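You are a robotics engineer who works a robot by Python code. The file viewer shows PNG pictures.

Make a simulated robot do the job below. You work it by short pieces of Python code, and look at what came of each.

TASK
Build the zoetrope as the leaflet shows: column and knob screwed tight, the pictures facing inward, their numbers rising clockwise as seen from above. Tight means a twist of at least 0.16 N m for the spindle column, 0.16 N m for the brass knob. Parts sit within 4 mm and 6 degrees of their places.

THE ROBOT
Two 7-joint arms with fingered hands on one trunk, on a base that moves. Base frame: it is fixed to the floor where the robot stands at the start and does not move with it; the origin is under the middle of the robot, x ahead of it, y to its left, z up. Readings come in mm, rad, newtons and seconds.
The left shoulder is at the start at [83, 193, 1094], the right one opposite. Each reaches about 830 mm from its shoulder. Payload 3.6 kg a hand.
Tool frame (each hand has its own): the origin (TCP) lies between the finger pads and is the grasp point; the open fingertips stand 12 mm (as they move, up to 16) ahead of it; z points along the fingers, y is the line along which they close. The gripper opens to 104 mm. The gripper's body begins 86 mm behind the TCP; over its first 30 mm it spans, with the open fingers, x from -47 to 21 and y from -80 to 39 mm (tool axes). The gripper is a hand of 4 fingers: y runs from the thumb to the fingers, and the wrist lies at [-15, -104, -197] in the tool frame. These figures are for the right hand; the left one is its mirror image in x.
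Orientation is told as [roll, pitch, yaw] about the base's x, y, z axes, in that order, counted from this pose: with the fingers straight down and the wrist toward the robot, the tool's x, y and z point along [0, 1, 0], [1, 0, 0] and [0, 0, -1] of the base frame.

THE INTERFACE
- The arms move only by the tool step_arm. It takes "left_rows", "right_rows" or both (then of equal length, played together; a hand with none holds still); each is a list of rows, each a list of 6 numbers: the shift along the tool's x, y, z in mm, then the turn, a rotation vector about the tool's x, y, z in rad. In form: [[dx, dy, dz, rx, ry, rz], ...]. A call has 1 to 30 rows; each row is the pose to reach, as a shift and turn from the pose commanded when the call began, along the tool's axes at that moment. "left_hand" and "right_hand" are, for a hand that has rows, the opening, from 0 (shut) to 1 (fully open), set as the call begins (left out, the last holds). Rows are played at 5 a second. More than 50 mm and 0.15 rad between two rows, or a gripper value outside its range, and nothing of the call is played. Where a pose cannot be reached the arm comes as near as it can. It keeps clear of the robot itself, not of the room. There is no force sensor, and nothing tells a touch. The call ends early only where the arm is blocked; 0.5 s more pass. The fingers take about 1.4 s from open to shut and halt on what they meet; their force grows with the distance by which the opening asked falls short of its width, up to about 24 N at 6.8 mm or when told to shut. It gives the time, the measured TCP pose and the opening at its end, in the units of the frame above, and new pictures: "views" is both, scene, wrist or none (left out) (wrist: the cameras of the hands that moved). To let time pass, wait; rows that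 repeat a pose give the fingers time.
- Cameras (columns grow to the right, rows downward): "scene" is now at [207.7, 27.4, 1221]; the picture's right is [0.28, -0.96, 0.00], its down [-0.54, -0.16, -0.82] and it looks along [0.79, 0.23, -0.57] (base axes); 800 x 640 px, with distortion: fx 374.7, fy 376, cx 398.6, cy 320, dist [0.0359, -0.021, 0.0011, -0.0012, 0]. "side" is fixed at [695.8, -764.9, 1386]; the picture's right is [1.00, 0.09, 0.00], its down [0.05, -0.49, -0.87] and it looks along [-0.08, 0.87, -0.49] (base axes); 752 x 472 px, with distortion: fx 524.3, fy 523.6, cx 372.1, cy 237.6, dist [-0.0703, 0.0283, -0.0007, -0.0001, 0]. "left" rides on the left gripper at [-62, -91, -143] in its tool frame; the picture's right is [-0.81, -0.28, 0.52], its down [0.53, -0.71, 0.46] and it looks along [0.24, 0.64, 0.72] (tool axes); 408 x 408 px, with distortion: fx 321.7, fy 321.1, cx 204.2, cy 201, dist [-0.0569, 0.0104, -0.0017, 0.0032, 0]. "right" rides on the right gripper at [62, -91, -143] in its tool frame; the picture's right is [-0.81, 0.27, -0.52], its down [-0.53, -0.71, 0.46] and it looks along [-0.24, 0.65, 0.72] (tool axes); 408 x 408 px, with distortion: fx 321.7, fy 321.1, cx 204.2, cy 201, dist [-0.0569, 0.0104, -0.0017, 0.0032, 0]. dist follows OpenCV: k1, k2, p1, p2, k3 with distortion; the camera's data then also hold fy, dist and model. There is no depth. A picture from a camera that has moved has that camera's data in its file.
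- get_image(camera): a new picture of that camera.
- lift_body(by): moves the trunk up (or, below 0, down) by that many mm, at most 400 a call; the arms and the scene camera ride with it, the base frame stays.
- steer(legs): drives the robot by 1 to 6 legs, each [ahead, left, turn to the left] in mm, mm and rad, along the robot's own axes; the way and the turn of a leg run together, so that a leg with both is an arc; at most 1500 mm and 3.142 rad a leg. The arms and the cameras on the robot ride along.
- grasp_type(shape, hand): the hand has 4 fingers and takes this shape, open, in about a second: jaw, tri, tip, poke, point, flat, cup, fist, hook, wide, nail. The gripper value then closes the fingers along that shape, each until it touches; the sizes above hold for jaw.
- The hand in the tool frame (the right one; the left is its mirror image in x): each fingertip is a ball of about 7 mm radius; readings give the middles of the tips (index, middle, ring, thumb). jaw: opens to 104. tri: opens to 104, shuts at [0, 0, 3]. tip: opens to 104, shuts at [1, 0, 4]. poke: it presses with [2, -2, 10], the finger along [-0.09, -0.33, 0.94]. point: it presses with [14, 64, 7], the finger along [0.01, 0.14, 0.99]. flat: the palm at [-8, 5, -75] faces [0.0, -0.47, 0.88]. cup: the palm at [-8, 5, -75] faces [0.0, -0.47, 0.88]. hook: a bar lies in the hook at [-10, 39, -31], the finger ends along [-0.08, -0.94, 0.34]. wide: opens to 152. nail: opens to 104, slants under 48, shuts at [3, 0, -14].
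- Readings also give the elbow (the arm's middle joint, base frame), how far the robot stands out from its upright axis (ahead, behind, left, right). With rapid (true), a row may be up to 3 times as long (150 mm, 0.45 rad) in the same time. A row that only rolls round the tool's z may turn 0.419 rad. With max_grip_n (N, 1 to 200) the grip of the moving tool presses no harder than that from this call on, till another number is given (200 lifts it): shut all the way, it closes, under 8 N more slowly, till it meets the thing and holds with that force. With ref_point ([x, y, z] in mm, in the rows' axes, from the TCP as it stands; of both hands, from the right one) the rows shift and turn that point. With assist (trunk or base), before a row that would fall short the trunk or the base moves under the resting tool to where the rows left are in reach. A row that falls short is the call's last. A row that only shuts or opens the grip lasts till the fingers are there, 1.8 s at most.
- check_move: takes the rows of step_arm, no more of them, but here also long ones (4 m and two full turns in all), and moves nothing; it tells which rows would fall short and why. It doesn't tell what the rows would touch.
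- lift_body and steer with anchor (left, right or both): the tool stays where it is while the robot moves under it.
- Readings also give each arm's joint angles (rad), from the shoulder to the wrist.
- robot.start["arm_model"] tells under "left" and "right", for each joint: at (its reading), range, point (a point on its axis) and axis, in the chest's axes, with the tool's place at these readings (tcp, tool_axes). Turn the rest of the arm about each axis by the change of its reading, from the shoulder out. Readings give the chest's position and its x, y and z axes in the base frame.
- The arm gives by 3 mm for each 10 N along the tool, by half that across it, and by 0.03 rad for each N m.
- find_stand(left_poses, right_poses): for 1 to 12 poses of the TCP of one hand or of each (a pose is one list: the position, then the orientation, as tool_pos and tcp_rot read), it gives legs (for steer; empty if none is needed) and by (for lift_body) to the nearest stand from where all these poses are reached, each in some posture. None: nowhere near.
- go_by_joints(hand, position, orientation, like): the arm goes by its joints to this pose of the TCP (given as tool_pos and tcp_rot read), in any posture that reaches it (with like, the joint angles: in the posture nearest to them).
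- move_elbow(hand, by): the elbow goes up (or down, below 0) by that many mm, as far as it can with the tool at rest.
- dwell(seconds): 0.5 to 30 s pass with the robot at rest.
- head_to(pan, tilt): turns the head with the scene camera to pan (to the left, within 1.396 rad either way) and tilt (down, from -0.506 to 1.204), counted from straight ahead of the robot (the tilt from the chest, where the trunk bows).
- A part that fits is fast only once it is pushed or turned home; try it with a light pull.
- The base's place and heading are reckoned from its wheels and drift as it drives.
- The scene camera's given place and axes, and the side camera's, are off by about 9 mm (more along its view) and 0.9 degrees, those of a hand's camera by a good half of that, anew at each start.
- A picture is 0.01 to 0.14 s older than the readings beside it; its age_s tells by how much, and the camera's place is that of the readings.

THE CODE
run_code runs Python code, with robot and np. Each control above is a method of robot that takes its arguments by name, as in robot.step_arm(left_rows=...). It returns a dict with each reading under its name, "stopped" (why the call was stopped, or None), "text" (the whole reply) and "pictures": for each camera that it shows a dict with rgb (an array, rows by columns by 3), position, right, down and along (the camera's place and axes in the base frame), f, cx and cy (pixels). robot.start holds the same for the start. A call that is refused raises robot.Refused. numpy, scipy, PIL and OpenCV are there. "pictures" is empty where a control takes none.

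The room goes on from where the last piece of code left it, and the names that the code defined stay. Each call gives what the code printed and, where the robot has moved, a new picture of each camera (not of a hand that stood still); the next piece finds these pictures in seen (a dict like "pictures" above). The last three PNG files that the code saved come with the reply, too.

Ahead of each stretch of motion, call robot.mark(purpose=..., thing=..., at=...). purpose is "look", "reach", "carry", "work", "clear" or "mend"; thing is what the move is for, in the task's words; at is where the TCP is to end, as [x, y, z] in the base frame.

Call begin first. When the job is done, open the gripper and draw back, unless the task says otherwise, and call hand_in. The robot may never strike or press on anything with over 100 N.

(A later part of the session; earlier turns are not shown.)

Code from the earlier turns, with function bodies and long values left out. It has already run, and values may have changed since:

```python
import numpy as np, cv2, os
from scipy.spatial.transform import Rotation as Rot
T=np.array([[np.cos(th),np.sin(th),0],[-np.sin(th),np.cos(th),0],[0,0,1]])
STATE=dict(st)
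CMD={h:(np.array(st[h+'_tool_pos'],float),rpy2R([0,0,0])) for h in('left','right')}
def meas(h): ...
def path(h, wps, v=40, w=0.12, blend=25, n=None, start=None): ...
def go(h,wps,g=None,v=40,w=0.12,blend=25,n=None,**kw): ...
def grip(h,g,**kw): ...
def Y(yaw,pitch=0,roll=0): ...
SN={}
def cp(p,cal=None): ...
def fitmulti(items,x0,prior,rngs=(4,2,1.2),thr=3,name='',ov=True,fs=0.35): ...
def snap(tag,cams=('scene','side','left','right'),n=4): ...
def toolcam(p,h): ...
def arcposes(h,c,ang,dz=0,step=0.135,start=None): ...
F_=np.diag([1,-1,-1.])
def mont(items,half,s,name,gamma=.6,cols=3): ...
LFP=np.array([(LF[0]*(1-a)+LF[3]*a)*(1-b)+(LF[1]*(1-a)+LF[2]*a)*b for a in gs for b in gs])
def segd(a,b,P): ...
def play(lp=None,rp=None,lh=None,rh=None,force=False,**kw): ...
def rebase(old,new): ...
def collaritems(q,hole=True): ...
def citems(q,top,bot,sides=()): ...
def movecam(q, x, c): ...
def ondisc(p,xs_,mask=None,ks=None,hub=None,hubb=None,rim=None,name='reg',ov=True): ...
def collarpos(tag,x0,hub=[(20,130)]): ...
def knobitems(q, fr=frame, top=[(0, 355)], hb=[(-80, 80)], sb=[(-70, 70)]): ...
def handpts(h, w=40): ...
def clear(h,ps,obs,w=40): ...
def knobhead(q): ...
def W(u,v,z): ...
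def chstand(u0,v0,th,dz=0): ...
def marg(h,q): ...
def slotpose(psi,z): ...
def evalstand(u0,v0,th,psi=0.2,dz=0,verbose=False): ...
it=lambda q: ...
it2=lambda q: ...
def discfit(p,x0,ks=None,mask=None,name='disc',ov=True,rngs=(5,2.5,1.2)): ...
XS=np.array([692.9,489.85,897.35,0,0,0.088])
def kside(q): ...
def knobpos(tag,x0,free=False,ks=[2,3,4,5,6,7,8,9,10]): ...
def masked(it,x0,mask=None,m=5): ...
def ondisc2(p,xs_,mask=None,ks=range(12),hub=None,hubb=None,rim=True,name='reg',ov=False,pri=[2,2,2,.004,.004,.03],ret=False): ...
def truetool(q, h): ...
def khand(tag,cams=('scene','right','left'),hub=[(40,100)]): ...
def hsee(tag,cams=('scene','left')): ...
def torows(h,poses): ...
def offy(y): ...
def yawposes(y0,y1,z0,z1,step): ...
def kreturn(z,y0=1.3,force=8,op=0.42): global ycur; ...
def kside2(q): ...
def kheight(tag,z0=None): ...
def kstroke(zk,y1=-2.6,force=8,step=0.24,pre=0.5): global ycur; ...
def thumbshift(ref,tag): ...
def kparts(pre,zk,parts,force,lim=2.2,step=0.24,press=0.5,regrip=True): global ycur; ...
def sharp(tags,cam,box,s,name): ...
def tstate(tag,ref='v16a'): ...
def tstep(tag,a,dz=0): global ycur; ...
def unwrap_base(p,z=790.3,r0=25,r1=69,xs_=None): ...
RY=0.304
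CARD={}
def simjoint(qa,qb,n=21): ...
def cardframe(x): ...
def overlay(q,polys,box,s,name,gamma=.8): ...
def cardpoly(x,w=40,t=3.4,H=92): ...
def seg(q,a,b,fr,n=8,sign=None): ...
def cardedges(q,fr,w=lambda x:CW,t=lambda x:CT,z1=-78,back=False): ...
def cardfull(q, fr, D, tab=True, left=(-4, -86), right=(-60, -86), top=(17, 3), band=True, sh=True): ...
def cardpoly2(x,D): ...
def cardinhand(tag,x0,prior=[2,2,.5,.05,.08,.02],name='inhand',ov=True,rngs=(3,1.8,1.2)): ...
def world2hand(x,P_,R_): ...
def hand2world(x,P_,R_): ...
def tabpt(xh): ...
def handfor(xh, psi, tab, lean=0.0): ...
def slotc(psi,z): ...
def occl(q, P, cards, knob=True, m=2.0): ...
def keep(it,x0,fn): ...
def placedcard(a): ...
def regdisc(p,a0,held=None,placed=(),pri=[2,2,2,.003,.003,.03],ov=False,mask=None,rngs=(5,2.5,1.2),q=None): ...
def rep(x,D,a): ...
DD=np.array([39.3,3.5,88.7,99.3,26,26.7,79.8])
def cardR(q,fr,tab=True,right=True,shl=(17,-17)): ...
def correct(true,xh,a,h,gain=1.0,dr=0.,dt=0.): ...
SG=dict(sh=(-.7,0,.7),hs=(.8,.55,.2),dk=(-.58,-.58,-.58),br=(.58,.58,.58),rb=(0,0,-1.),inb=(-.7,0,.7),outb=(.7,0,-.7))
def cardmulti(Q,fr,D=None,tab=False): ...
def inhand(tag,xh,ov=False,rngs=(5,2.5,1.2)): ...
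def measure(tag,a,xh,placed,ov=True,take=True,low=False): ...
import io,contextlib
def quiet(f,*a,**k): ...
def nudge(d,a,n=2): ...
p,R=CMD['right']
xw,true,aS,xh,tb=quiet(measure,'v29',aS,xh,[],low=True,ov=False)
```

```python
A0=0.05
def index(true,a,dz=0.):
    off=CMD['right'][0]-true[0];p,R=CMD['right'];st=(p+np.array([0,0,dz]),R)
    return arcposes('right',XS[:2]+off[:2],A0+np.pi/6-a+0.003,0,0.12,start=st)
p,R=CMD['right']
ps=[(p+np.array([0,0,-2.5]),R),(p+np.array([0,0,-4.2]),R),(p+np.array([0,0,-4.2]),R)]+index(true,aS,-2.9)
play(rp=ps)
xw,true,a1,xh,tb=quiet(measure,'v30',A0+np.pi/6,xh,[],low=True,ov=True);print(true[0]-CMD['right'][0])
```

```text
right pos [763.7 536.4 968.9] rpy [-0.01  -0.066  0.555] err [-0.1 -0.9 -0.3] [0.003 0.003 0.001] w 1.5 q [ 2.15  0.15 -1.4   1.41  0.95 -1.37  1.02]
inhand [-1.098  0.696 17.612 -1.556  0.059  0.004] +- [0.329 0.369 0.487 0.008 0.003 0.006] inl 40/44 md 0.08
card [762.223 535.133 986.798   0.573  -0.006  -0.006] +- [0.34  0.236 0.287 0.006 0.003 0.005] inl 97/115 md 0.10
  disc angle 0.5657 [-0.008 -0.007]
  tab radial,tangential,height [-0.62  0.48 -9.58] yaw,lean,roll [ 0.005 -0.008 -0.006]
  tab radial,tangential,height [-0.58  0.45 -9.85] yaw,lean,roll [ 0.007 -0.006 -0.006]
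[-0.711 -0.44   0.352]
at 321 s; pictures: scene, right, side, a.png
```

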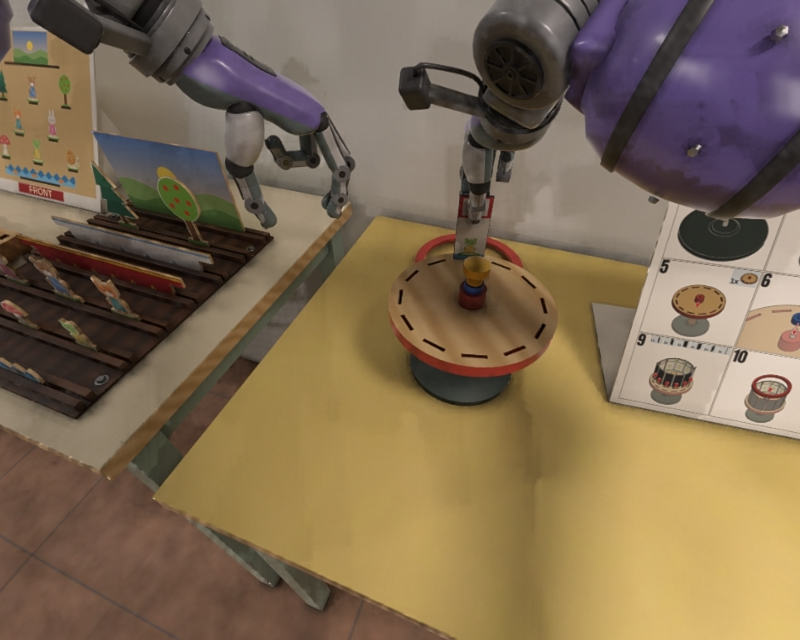

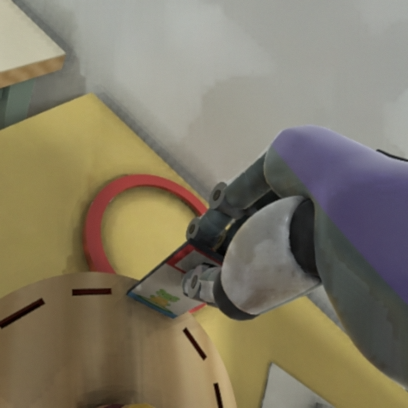

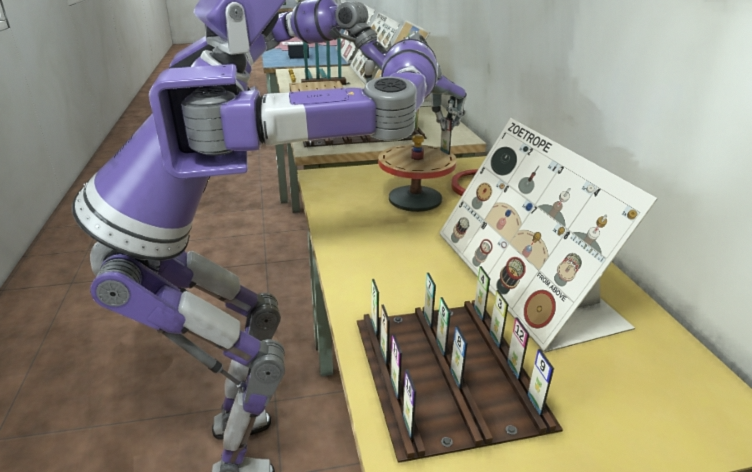

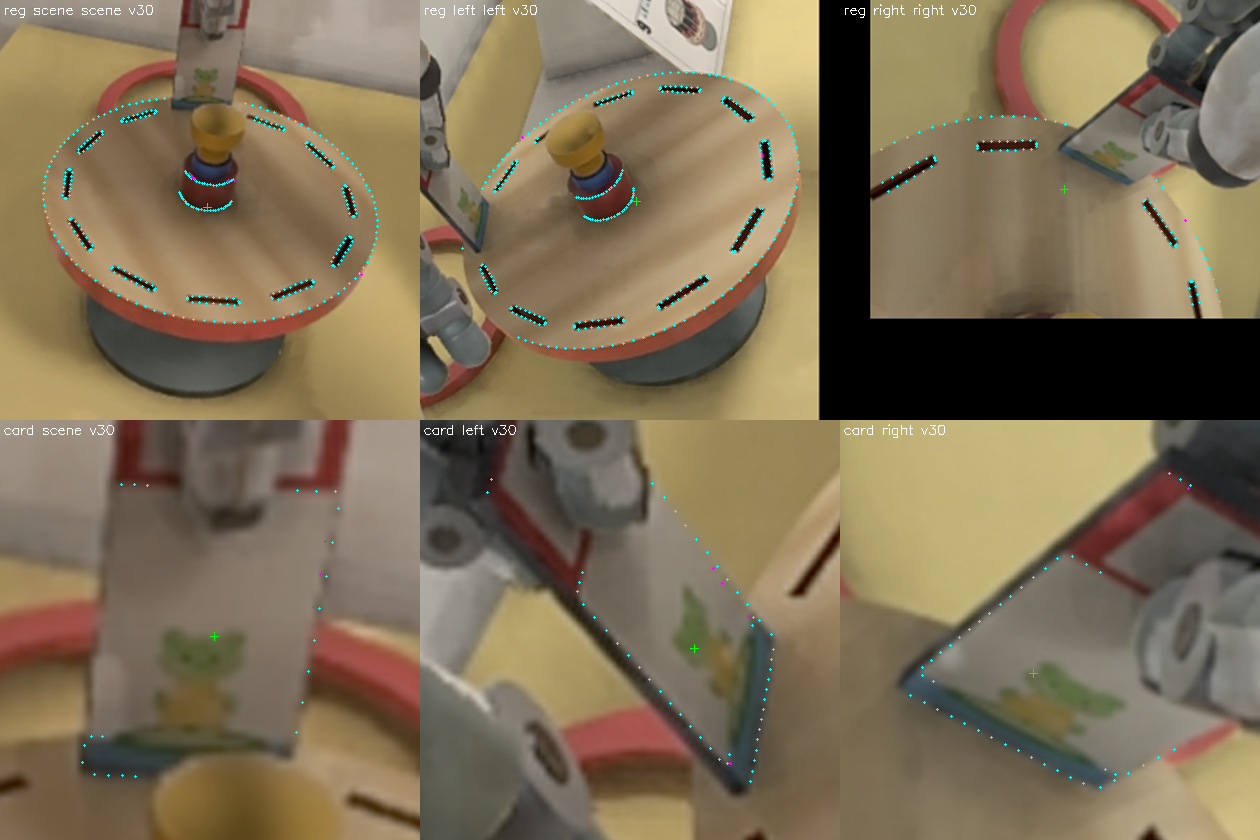

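```python
PIT=-0.065;Rg=Y(RY,PIT);ZG=868.5
def fetch(n_):
    # open at the disc, rise, travel to the rack and come down around card n_
    pg=W(*CARD[n_],ZG);p,R=CMD['right']
    robot.mark(purpose='reach',thing='card %d'%n_,at=[float(x) for x in pg])
    u,v=CARD[n_];mid=W(max(720,u-10),-70,1010)
    wps=[(np.r_[p[:2],1030],R),(W(850,170,1035),Y(0.42,PIT)),(mid,Rg),(pg+np.array([0,0,75.]),Rg),(pg,Rg)]
    ps=path('right',wps,v=46,blend=26);ps=[(p,R)]*2+ps[:-1]+[(0.3*ps[-2][0]+0.7*ps[-1][0],Rg),ps[-1]]
    others=np.vstack([[W(a,b+dv,z) for dv in(-20,0,20) for z in(885,860)] for k,(a,b) in CARD.items() if k>n_] or [np.zeros((1,3))])
    c=clear('right',ps,dict(leaf=LFP,cards=others),28);print('rows',len(ps),c);assert min(c.values())>8
    return ps
ps=fetch(2);print((np.array([a for a,b in ps])@np.array(T).T).round().T)
play(rp=ps,rh=0.28);snap('v31')
qh=toolcam(SN['v31']['right'],'right');P_,R_=meas('right');overlay(cp(SN['v31']['right']),cardpoly2(np.r_[W(*CARD[2],885),RY,0,0],DD[:6]),(115,215,235,335),6,'a.png')
```

```text
rows 23 {'leaf': 94, 'cards': 37, 'wall': 228}
[[ 892.  892.  892.  888.  874.  858.  839.  818.  797.  776.  756.  735.  714.  694.  674.  655.  635.  615.  596.  588.  588.  588.  588.]
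 [ 278.  278.  278.  269.  231.  190.  150.  112.   73.   34.   -4.  -43.  -82. -120. -158. -196. -234. -272. -310. -324. -324. -324. -324.]
 [ 969.  969.  991. 1026. 1032. 1034. 1033. 1029. 1025. 1021. 1017. 1013. 1007.  997.  987.  977.  967.  957.  946.  915.  884.  873.  868.]]
right pos [ 657.6 -127.7  867. ] rpy [-0.001 -0.068  0.305] err [-1.5  0.7 -1.5] [-0.    -0.003  0.001] w 27.6 q [ 2.13  2.21 -1.72  2.09  1.61 -0.73 -0.17]
at 327 s; pictures: scene, right, side, a.png
```

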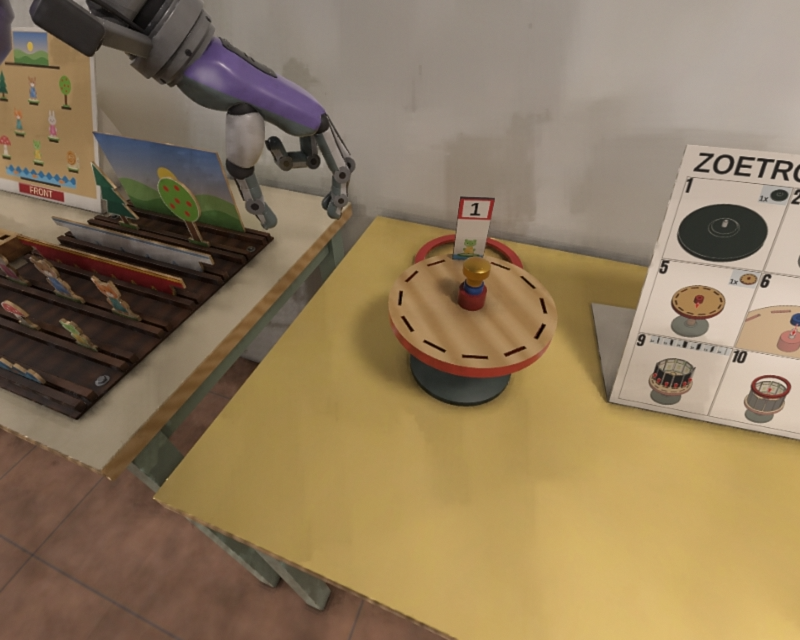

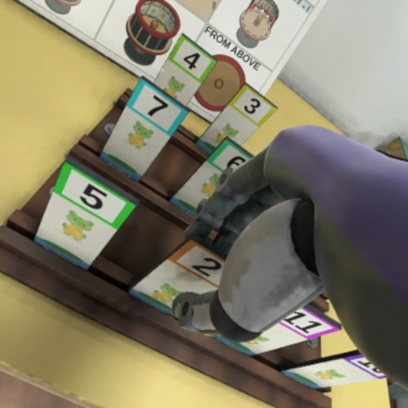

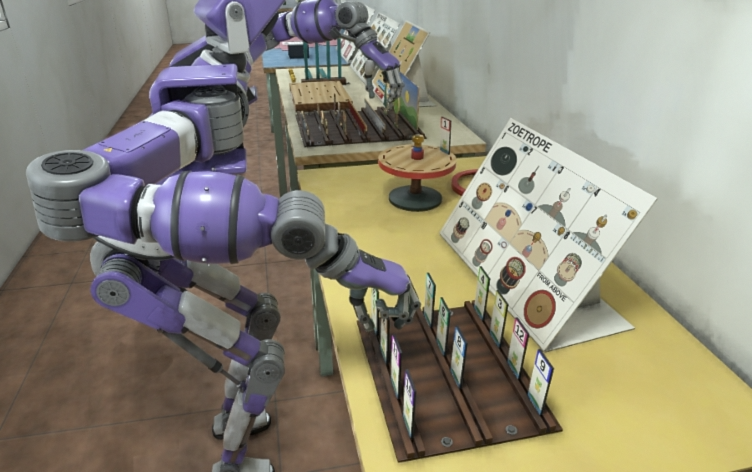

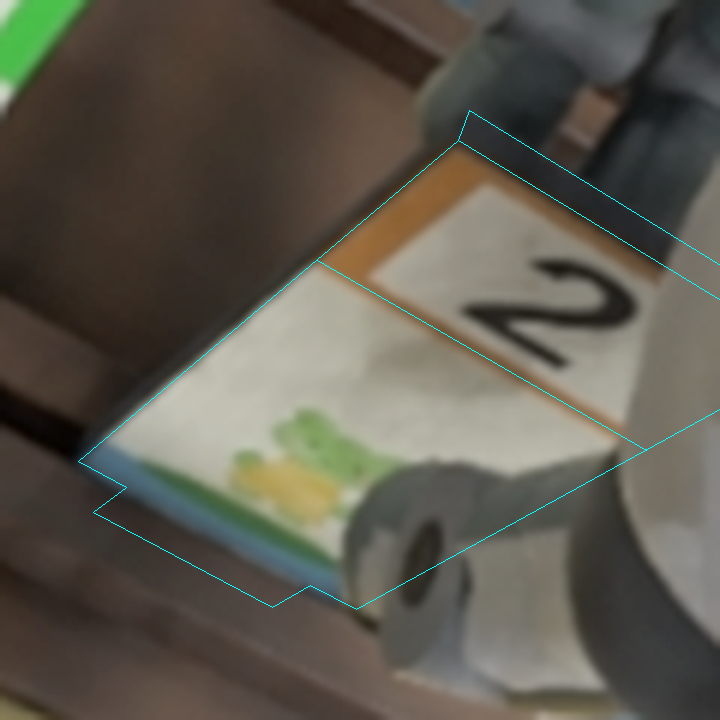

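```python
ARMOFF=np.array([0.2,-0.2,0.3])   # true minus commanded at the slot
XH0=np.array([-0.5,0.1,17.5,-1.562,0.075,0.005])
def slotangle(tag,a,placed):
    ang=[]
    for c_ in('left','scene'):
        b=io.StringIO()
        with contextlib.redirect_stdout(b): ang.append(regdisc(SN[tag][c_],a,None,placed,pri=[2,2,2,.003,.003,.06])[1][5])
    print('  slot angle',np.round(a+np.array(ang),4));return a+np.mean(ang)
def carry(n_,a,h=6.):
    robot.mark(purpose='carry',thing='card %d'%n_,at=[float(x) for x in slotc(a,969)])
    tg=handfor(XH0,a,slotc(a,897.35+h));tg=(tg[0]-ARMOFF,tg[1]);p,R=CMD['right'];u,v=CARD[n_];Ra=Rot.from_euler('z',a)
    if n_<10: wps=[(np.r_[p[:2],1010],R),(W(max(740,u-10),-60,1022),Y(0.25,PIT)),(W(850,160,1020),tg[1]),(tg[0]+Ra.apply([2,-12,24.]),tg[1]),tg]
    else: wps=[(np.r_[p[:2],1010],R),(W(max(740,u-10),-60,1085),Y(0.25,PIT)),(W(840,130,1112),tg[1]),(tg[0]+Ra.apply([10,-2,122.]),tg[1]),(tg[0]+Ra.apply([8,-1,40.]),tg[1]),tg]
    ps=path('right',wps,v=46,blend=26);ps=ps[:-1]+[(0.3*ps[-2][0]+0.7*ps[-1][0],ps[-1][1]),ps[-1]]
    # clearance of the hanging card to the leaflet, the cards left in the rack and the cards in the disc
    cpts_=np.array([[0,y,z] for y in(-20,0,20) for z in np.arange(0,-89,-11)]+[[0,y,-99.3] for y in(-13,0,13)]);c,Rh=cardframe(XH0);cl=(c+cpts_@Rh.T)@F_
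    fine=[(ps[i][0]*(1-t)+ps[i+1][0]*t,ps[i+1][1]) for i in range(len(ps)-1) for t in(0.25,0.5,0.75,1)]
    CPw=np.vstack([p_+cl@R_.T for p_,R_ in fine]);from scipy.spatial import cKDTree
    ob=dict(leaf=LFP,rack=np.vstack([[W(a_,b+dv,885) for dv in(-20,-10,0,10,20)] for k,(a_,b) in CARD.items() if k>n_] or [np.zeros((1,3))]),drum=np.vstack([cardframe(placedcard(a+k*np.pi/6))[0]+np.array([[0,y,z] for y in(-20,0,20) for z in np.arange(0,-89,-2)])@cardframe(placedcard(a+k*np.pi/6))[1].T for k in range(1,n_)]))
    cc={k:round(cKDTree(O).query(CPw)[0].min(),1) for k,O in ob.items()};print('rows',len(ps),cc,clear('right',ps,dict(leaf=LFP),10));assert min(cc.values())>3
    return ps
aS=slotangle('v31',a1-np.pi/6,[1])
grip('right',0,max_grip_n=15);print(STATE['right_fingertips'])
play(rp=carry(2,aS));print(STATE['right_fingertips'])
xw,true,aS,xh,tb=quiet(measure,'v32',aS,XH0,[1],ov=True);print(true[0]-CMD['right'][0],xh)
```

```text
slot angle [0.051 0.052]
right pos [ 658.  -127.5  866.4] rpy [-0.001 -0.068  0.305] err [-1.1  0.9 -2.1] [-0.    -0.003  0.001] w 0.0 q [ 2.13  2.21 -1.72  2.09  1.61 -0.73 -0.17]
[[8.6, 5.7, 5.0], [-7.5, 4.8, 2.6], [-24.9, -6.9, -59.6], [-0.2, -9.2, 3.8]]
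rows 20 {'leaf': np.float64(76.1), 'rack': np.float64(31.8), 'drum': np.float64(4.6)} {'leaf': 91, 'wall': 227}
right pos [776.3 493.9 985.3] rpy [-0.005 -0.076  0.046] err [-1.7 -1.   0.4] [-0.001 -0.001  0.003] w 0.0 q [ 2.21  0.12 -1.43  1.4   0.89 -1.68  1.45]
[[9.5, 3.6, 4.9], [-9.4, 4.9, 3.8], [-25.1, -4.1, -65.6], [-0.2, -9.2, 3.8]]
inhand [-1.727  1.208 17.54  -1.516  0.081  0.014] +- [0.32  0.363 0.491 0.007 0.003 0.005] inl 44/44 md 0.08
card [ 775.073  492.07  1002.266    0.1      0.005    0.005] +- [0.276 0.252 0.192 0.005 0.003 0.004] inl 126/129 md 0.10
  disc angle 0.0517 [0. 0.]
  tab radial,tangential,height [-2.33 -1.52  5.63] yaw,lean,roll [0.049 0.006 0.005]
  tab radial,tangential,height [-2.34 -1.51  5.62] yaw,lean,roll [0.049 0.005 0.005]
[-0.38  -1.012 -0.035] [-1.763  1.279 17.535 -1.516  0.081  0.015]
at 333 s; pictures: scene, right, side, a.png
```

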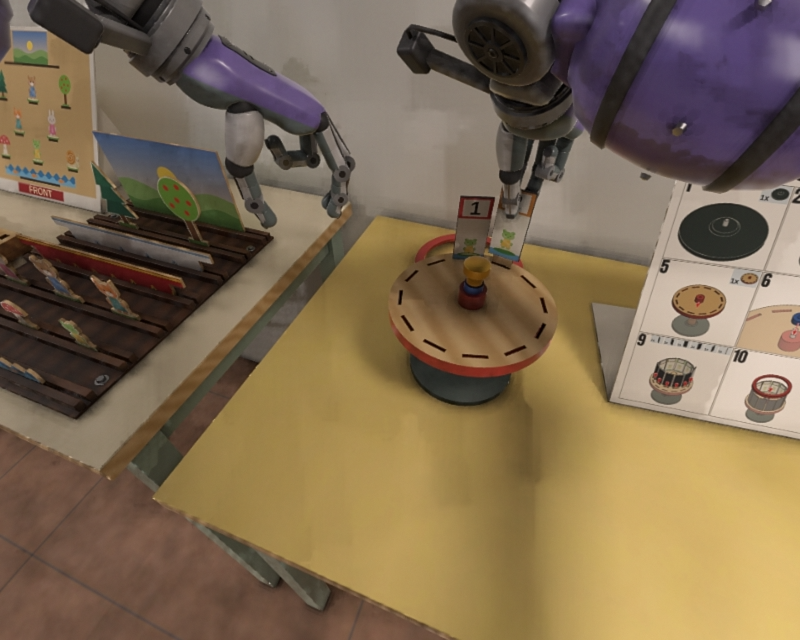

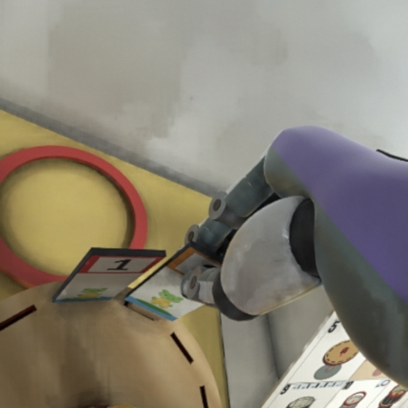

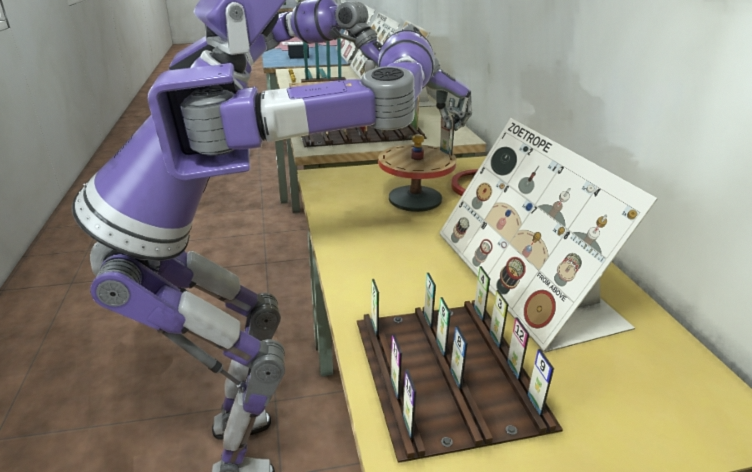

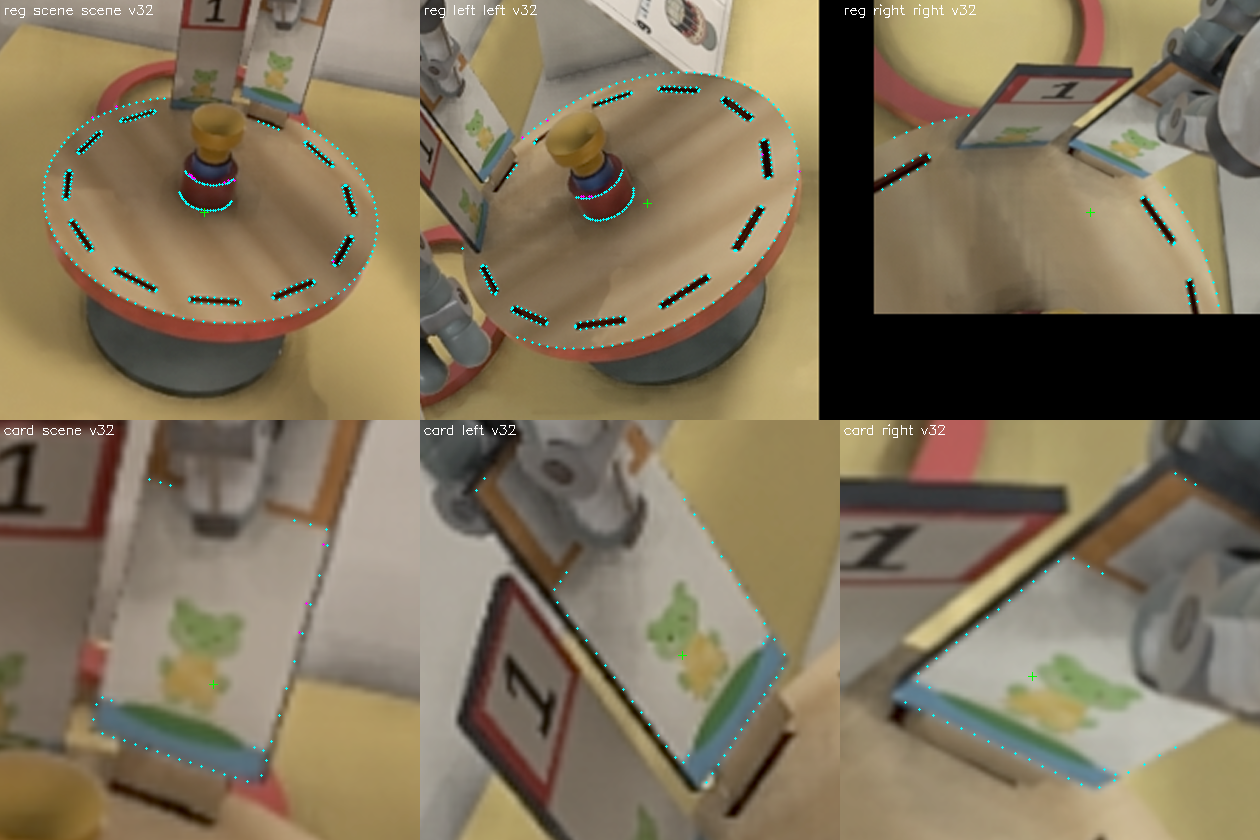

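```python
TREF=np.array([-0.15,0.15])   # where a seated tab's middle reads in my fit
def seat(n_,true,a,xh,tb,tag):
    pl=list(range(1,n_))
    tg=correct(true,xh,a,2.6,dr=TREF[0],dt=TREF[1]);go('right',[tg],n=3)
    xw,true,a,xh,tb=quiet(measure,tag+'b',a,xh,pl,low=True,ov=False)
    if np.abs(tb[:2]-TREF).max()>1.2 or abs(xw[3]-a)>0.025: print('OFF');return False,xw,true,a,xh,tb
    e=TREF-tb[:2];nudge([e[0],e[1],-tb[2]-3.0],a,3 if np.abs(e).max()>0.35 else 2)
    xw,true,a,xh,tb=quiet(measure,tag+'c',a,xh,pl,low=True,ov=False)
    return tb[2]<-1.6,xw,true,a,xh,tb
def nudge(d,a,n=2):
    p,R=CMD['right'];dv=Rot.from_euler('z',a).apply(d);fs={2:[.5,1],3:[.1,.55,1]}[n];play(rp=[(p+np.r_[dv[:2],dv[2]*f],R) for f in fs])
def home(n_,xw,true,a,tb,turn=True):
    p,R=CMD['right'];lean=Rot.from_euler('z',a).apply([-(xw[4]*82)*0.8,0,0]);dz=-10.1-tb[2]
    ps=[(p+lean*f+np.array([0,0,(dz-1.3)*f]),R) for f in(0.4,0.8,1,1)]
    if turn: off=p-true[0];ps+=arcposes('right',XS[:2]+off[:2]+lean[:2]*0,A0+np.pi/6-a,0,0.12,start=(p+lean+np.array([0,0,dz-0.2]),R))
    play(rp=ps)
ok,xw,true,aS,xh,tb=seat(2,true,aS,xh,tb,'v32');print(ok)
if ok:
    home(2,xw,true,aS,tb);xw,true,a1,xh,tb=quiet(measure,'v32d',A0+np.pi/6,xh,[1],low=True,ov=False)
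mont([(t_,c_,slotc(aS,903)) for t_ in('v32b','v32c') if t_ in SN for c_ in('right','left','scene')],26,8,'a.png',gamma=.8)
```

```text
right pos [779.  496.2 982.3] rpy [-0.013 -0.081 -0.008] err [-0.7 -0.7  0.4] [-0.003 -0.001 -0.003] w 0.0 q [ 2.21  0.09 -1.44  1.36  0.87 -1.71  1.48]
inhand [-2.136  1.21  17.517 -1.51   0.08   0.02 ] +- [0.325 0.353 0.485 0.007 0.003 0.005] inl 42/44 md 0.09
card [776.46  494.292 999.484   0.054  -0.001   0.002] +- [0.28  0.257 0.2   0.006 0.003 0.004] inl 120/129 md 0.10
  disc angle 0.0515 [-0. -0.]
  tab radial,tangential,height [-0.2   0.31  2.69] yaw,lean,roll [ 0.001 -0.     0.002]
  tab radial,tangential,height [-0.26  0.35  2.83] yaw,lean,roll [ 0.003 -0.001  0.002]
right pos [779.7 496.5 975.5] rpy [-0.01  -0.081 -0.005] err [-0.1 -0.2 -0.6] [-0.    -0.001 -0.   ] w 0.0 q [ 2.21  0.09 -1.46  1.36  0.88 -1.69  1.5 ]
inhand [-1.765  1.166 17.592 -1.51   0.083  0.016] +- [0.33  0.377 0.519 0.007 0.003 0.006] inl 42/44 md 0.08
card [776.931 494.331 993.262   0.057   0.003   0.002] +- [0.269 0.254 0.21  0.006 0.003 0.004] inl 113/124 md 0.10
  disc angle 0.0518 [ 0.001 -0.   ]
  tab radial,tangential,height [-0.17  0.33 -3.21] yaw,lean,roll [0.004 0.002 0.001]
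  tab radial,tangential,height [-0.11  0.32 -3.39] yaw,lean,roll [0.006 0.003 0.002]
True
right pos [762.8 538.5 971.4] rpy [-0.008 -0.086  0.515] err [-2.3 -0.4  2.3] [ 0.004 -0.004 -0.002] w 0.0 q [ 2.18  0.14 -1.44  1.41  0.95 -1.36  1.09]
inhand [-1.737  1.041 17.406 -1.468  0.085  0.02 ] +- [0.322 0.342 0.483 0.006 0.003 0.005] inl 43/44 md 0.09
card [761.917 536.849 987.397   0.62   -0.      0.003] +- [0.327 0.231 0.294 0.005 0.003 0.005] inl 113/115 md 0.11
  disc angle 0.5943 [0.021 0.02 ]
  tab radial,tangential,height [-0.25  0.5  -9.64] yaw,lean,roll [0.024 0.    0.004]
  tab radial,tangential,height [-0.48  0.59 -9.25] yaw,lean,roll [ 0.025 -0.     0.003]
at 338 s; pictures: scene, right, side, a.png
```

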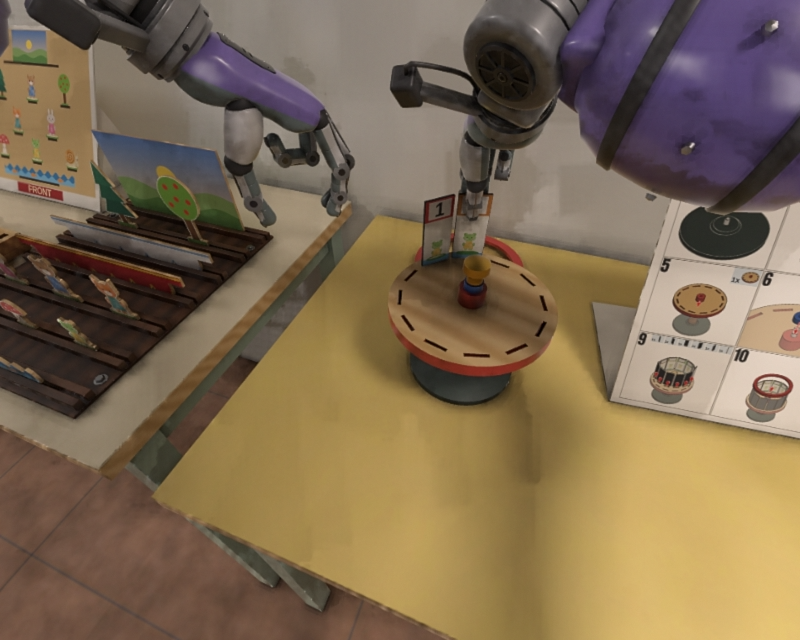

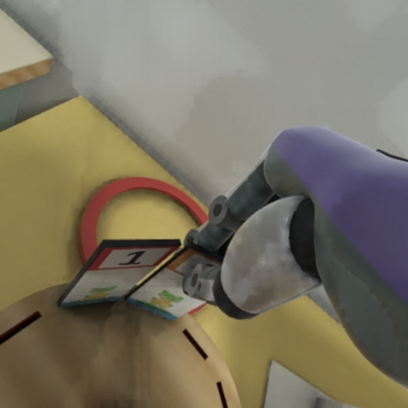

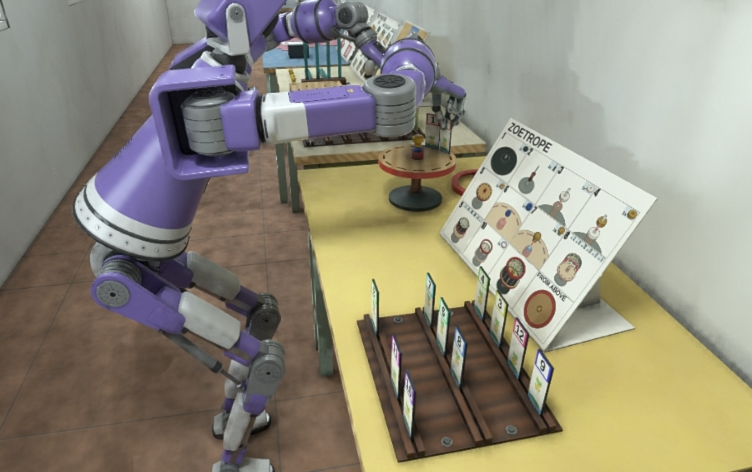

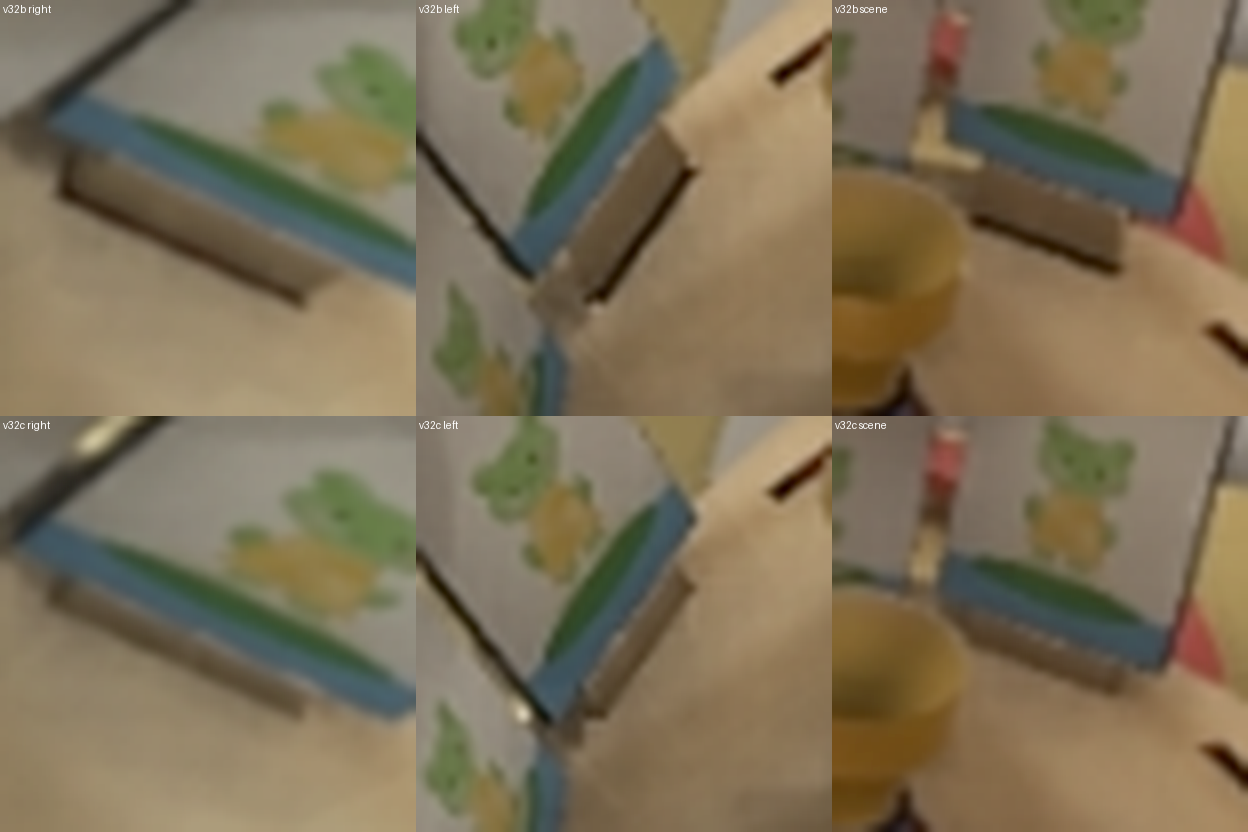

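```python
def home(n_,xw,true,a,tb,turn=True):
    p,R=CMD['right'];lean=Rot.from_euler('z',a).apply([-(xw[4]*82)*0.8,0,0]);dz=-10.1-tb[2]
    ps=[(p+lean*f+np.array([0,0,(dz-1.4)*f]),R) for f in(0.4,0.8,1,1)]
    if turn: off=p-true[0];ps+=arcposes('right',XS[:2]+off[:2],A0+np.pi/6-a-0.012,0,0.11,start=(p+lean+np.array([0,0,dz-0.9]),R))
    play(rp=ps)
XH0=np.array([-1.0,0.7,17.5,-1.54,0.08,0.012]);ARMOFF=np.array([-0.3,-0.6,0.])
def docard(n_):
    global xw,true,aS,xh,tb,a1
    tag='w%d'%n_;pl=list(range(1,n_))
    play(rp=fetch(n_),rh=0.28);snap(tag+'r')
    qh=toolcam(SN[tag+'r']['right'],'right');w,t,Hb,Ht,wt,Hd,Hs=DD;f=-t/2
    its=[seg(qh,(f,w/2,-29),(f,w/2,-77),cardframe,14)+(SG['br'],),seg(qh,(f,17,-Hd),(f,-12,-Hd),cardframe,10)+(SG['dk'],),seg(qh,(f,18.6,-Hs),(f,16.5,-Hs),cardframe,2)+(SG['hs'],)]
    x=fitmulti(its,[0,0,17.3,-1.571,0.065,0],[3,3,.5,.02,.02,.005],rngs=(6,3,1.2),name='  in rack',ov=False);assert np.abs(x[:2]).max()<4
    aS=slotangle(tag+'r',a1-np.pi/6,pl)
    grip('right',0,max_grip_n=15);assert STATE['right_width']<4
    play(rp=carry(n_,aS));print('  ',STATE['right_fingertips'])
    xw,true,aS,xh,tb=quiet(measure,tag+'a',aS,XH0,pl,ov=True);print('  ',(true[0]-CMD['right'][0]).round(2),xh.round(3))
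    assert np.abs(tb[:2]).max()<7 and 2<tb[2]<10 and abs(xw[3]-aS)<0.15
    ok,xw,true,aS,xh,tb=seat(n_,true,aS,xh,tb,tag)
    mont([(t_,c_,slotc(aS,903)) for t_ in(tag+'b',tag+'c') if t_ in SN for c_ in('right','left','scene')],26,7,'b.png',gamma=.8)
    assert ok,'not in'
    home(n_,xw,true,aS,tb,turn=n_<12);xw,true,a1,xh,tb=quiet(measure,tag+'d',A0+np.pi/6 if n_<12 else aS,xh,pl,low=True,ov=False)
    assert tb[2]<-8.8
docard(3)
```

```text
rows 22 {'leaf': 79, 'cards': 37, 'wall': 227}
right pos [840.7 -71.7 867.6] rpy [ 0.    -0.065  0.308] err [ 0.1 -0.2 -0.9] [0.    0.    0.004] w 30.7 q [ 1.75  1.6  -1.33  1.62  1.54 -0.72  0.04]
  in rack [ 1.245 -1.084 17.288 -1.58   0.068 -0.002] +- [0.37  0.555 0.825 0.013 0.006 0.006] inl 26/26 md 0.05
  slot angle [0.083 0.083]
right pos [840.7 -71.7 867.6] rpy [ 0.    -0.065  0.31 ] err [ 0.1 -0.2 -0.9] [-0.     0.     0.006] w 0.0 q [ 1.75  1.6  -1.33  1.62  1.54 -0.72  0.04]
rows 19 {'leaf': np.float64(70.9), 'rack': np.float64(31.5), 'drum': np.float64(4.4)} {'leaf': 88, 'wall': 226}
right pos [778.1 497.3 985.6] rpy [-0.004 -0.077  0.053] err [-0.9 -1.1  0.3] [0.005 0.004 0.   ] w 0.0 q [ 2.21  0.11 -1.42  1.38  0.87 -1.68  1.43]
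   [[9.3, 5.6, 4.2], [-6.8, 6.4, 3.6], [-24.8, -3.6, -65.8], [-0.4, -7.5, 2.5]]
inhand [-0.568 -3.547 12.128 -1.597  0.095 -0.   ] +- [0.622 1.352 2.089 0.008 0.007 0.006] inl 41/44 md 0.09
card [ 777.158  501.032 1002.385    0.017   -0.      -0.017] +- [0.283 0.504 0.197 0.007 0.003 0.008] inl 96/101 md 0.08
  disc angle 0.0831 [ 0.001 -0.   ]
  tab radial,tangential,height [2.71 0.48 1.17] yaw,lean,roll [-0.053  0.017 -0.003]
  tab radial,tangential,height [0.83 2.5  5.75] yaw,lean,roll [-0.066 -0.001 -0.017]
   [-0.62 -0.15  0.19] [ 2.806 -0.286 16.986 -1.611  0.077 -0.015]
right pos [777.8 493.3 982.2] rpy [ 0.009 -0.076  0.114] err [-0.6 -1.3  0.1] [ 0.001  0.005 -0.004] w 0.0 q [ 2.19  0.15 -1.4   1.44  0.87 -1.64  1.4 ]
inhand [ 1.933 -0.238 16.917 -1.639  0.067 -0.017] +- [0.309 0.397 0.515 0.008 0.003 0.005] inl 40/44 md 0.04
card [776.647 495.977 999.007   0.049  -0.008  -0.004] +- [0.293 0.257 0.22  0.006 0.003 0.004] inl 115/129 md 0.12
  disc angle 0.0830 [ 0. -0.]
  tab radial,tangential,height [ 0.58 -1.17  2.63] yaw,lean,roll [-0.035 -0.008 -0.004]
  tab radial,tangential,height [ 0.7  -1.26  2.36] yaw,lean,roll [-0.035 -0.007 -0.004]
OFF
Traceback (most recent call last):
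  File "code168", line 25, in <module>
    docard(3)
    ~~~~~~^^^
  File "code168", line 22, in docard
    assert ok,'not in'
           ^^
AssertionError: not in
at 351 s; pictures: scene, right, side, a.png, b.png
```

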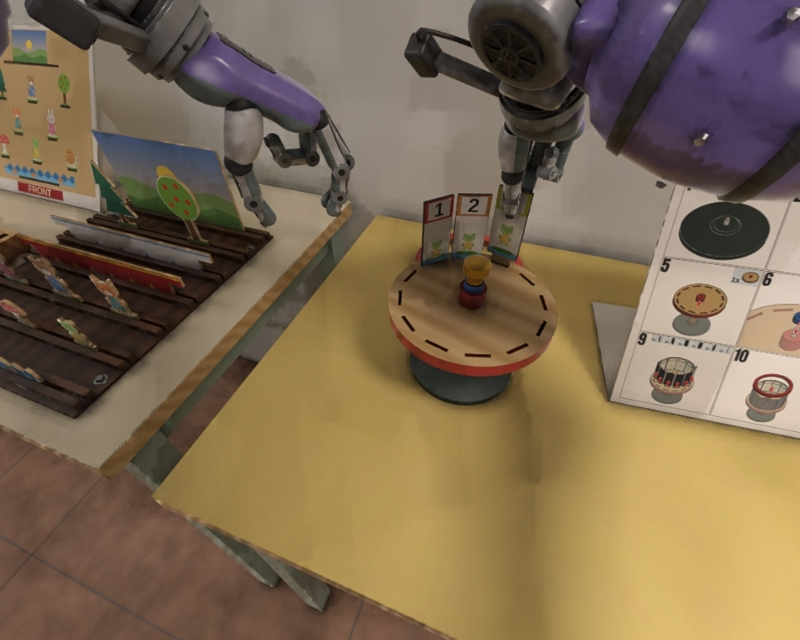

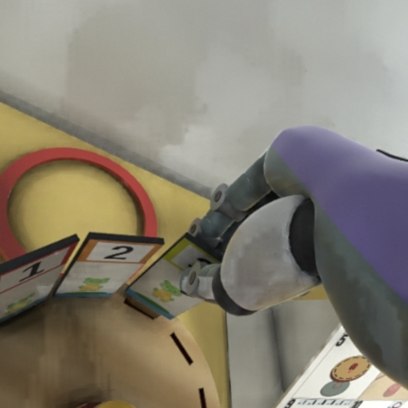

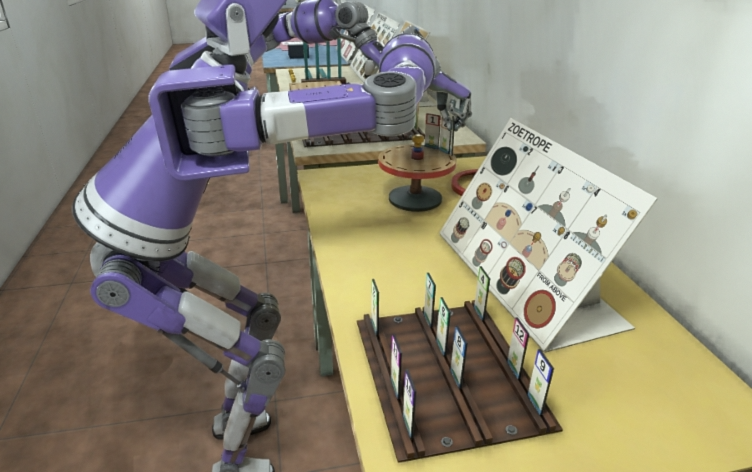

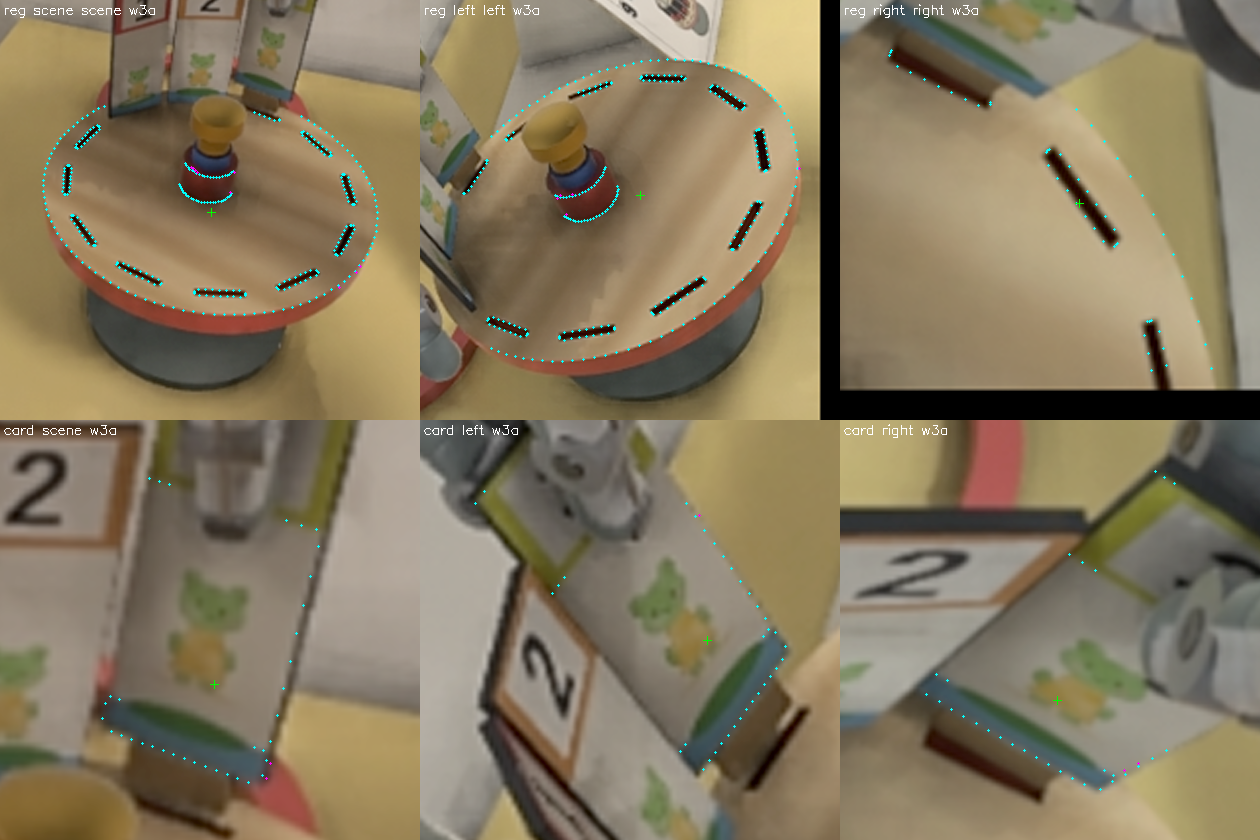

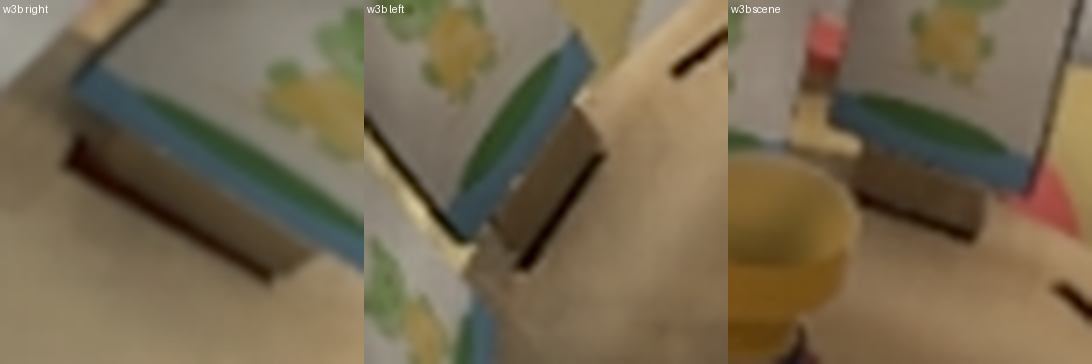

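```python
import inspect
robot.mark(purpose='carry',thing='card 3',at=[float(x) for x in slotc(aS,969)])
ok,xw,true,aS,xh,tb=seat(3,true,aS,xh,tb,'w3x');print(ok,tb,xh)
mont([(t_,c_,slotc(aS,903)) for t_ in('w3xb','w3xc') if t_ in SN for c_ in('right','left','scene')],26,7,'b.png',gamma=.8)
```

```text
right pos [776.6 496.1 982.5] rpy [ 0.01  -0.077  0.15 ] err [-1.5  0.4  0.2] [-0.001 -0.004 -0.002] w 0.0 q [ 2.19  0.16 -1.4   1.44  0.88 -1.62  1.37]
inhand [ 2.081  0.041 16.486 -1.669  0.047 -0.037] +- [0.391 0.478 0.638 0.009 0.004 0.007] inl 40/44 md 0.09
card [776.242 497.327 999.361   0.059  -0.028  -0.02 ] +- [0.293 0.247 0.211 0.007 0.003 0.004] inl 113/129 md 0.10
  disc angle 0.0831 [ 0. -0.]
  tab radial,tangential,height [ 2.47 -1.54  2.64] yaw,lean,roll [-0.03  -0.029 -0.019]
  tab radial,tangential,height [ 2.41 -1.49  2.77] yaw,lean,roll [-0.024 -0.028 -0.02 ]
OFF
False [ 2.41  -1.489  2.769] [ 2.152  0.031 16.612 -1.664  0.048 -0.036]
at 352 s; pictures: scene, side, b.png
```

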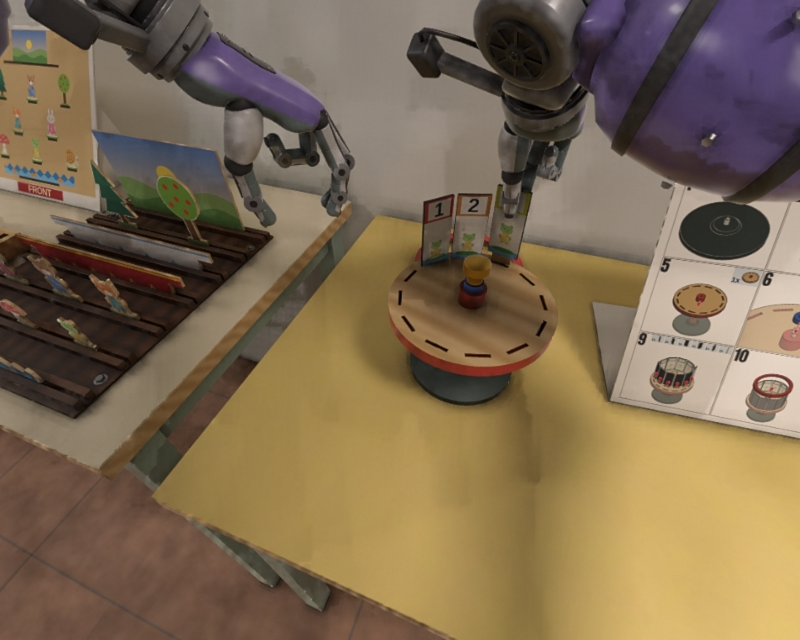

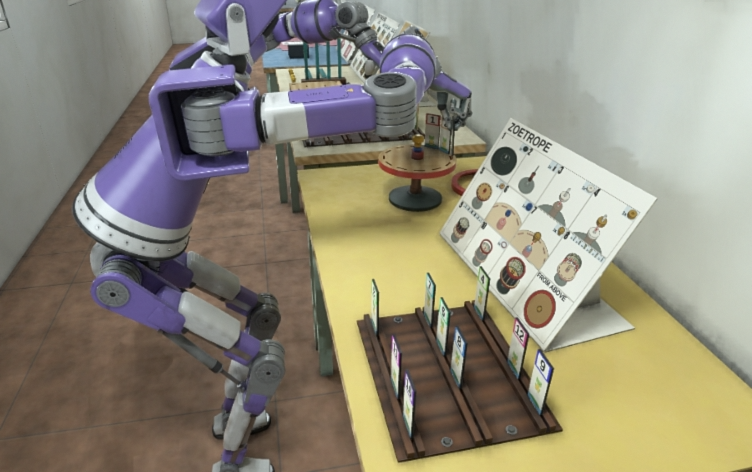

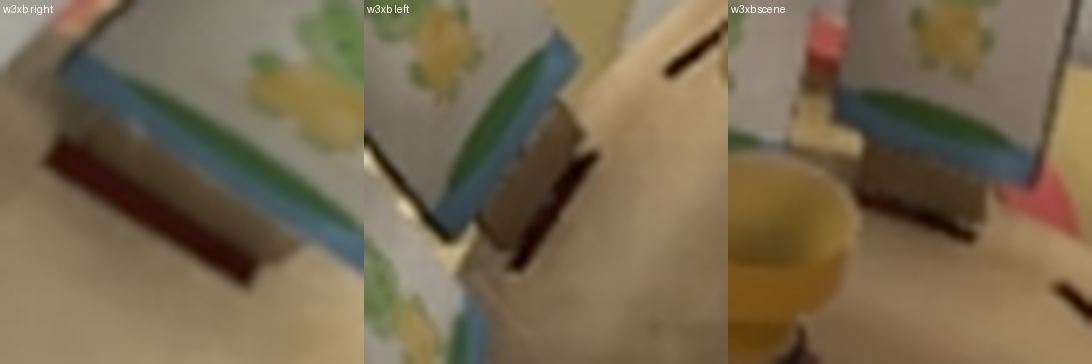

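```python
for t in ['w2a','w2b','w2c','w3a','w3b','w3xb']:
    if t in SN:
        st=SN[t]['right']['st'];print(t,st['right_fingertips'],st['right_width'],np.round(st['right_tool_pos'] if 'right_tool_pos' in st else 0,1), np.round(SN[t]['right']['cmd']['right'][0],1))
print([k for k in STATE if 'right' in k])
mont([(t_,c_,slotc(aS,975)) for t_ in('w3a','w3b','w3xb') for c_ in('right','left','scene')],60,3,'b.png',gamma=.8)
```

```text
w3a [[9.3, 5.6, 4.2], [-6.8, 6.4, 3.6], [-24.8, -3.6, -65.8], [-0.4, -7.5, 2.5]] 0.0 [778.1 497.3 985.6] [779.  498.4 985.3]
w3b [[7.8, 6.6, 3.4], [-6.2, 5.2, 4.2], [-24.8, -3.6, -65.8], [1.1, -7.0, 3.4]] 0.0 [777.8 493.3 982.2] [778.4 494.6 982.1]
w3xb [[7.8, 6.6, 3.4], [-6.0, 4.8, 2.7], [-24.8, -3.6, -65.8], [1.1, -7.0, 3.4]] 0.0 [776.6 496.1 982.5] [778.1 495.7 982.3]
['right_tool_pos', 'right_tcp_rot', 'right_width', 'right_shape', 'right_fingertips', 'right_joint angles', 'right_elbow', "right joints allow a turn about the tool's z of", 'stopped in row 6 (right hand)', 'right hand out of reach, approached as far as the arm can']
at 352 s; pictures: b.png
```

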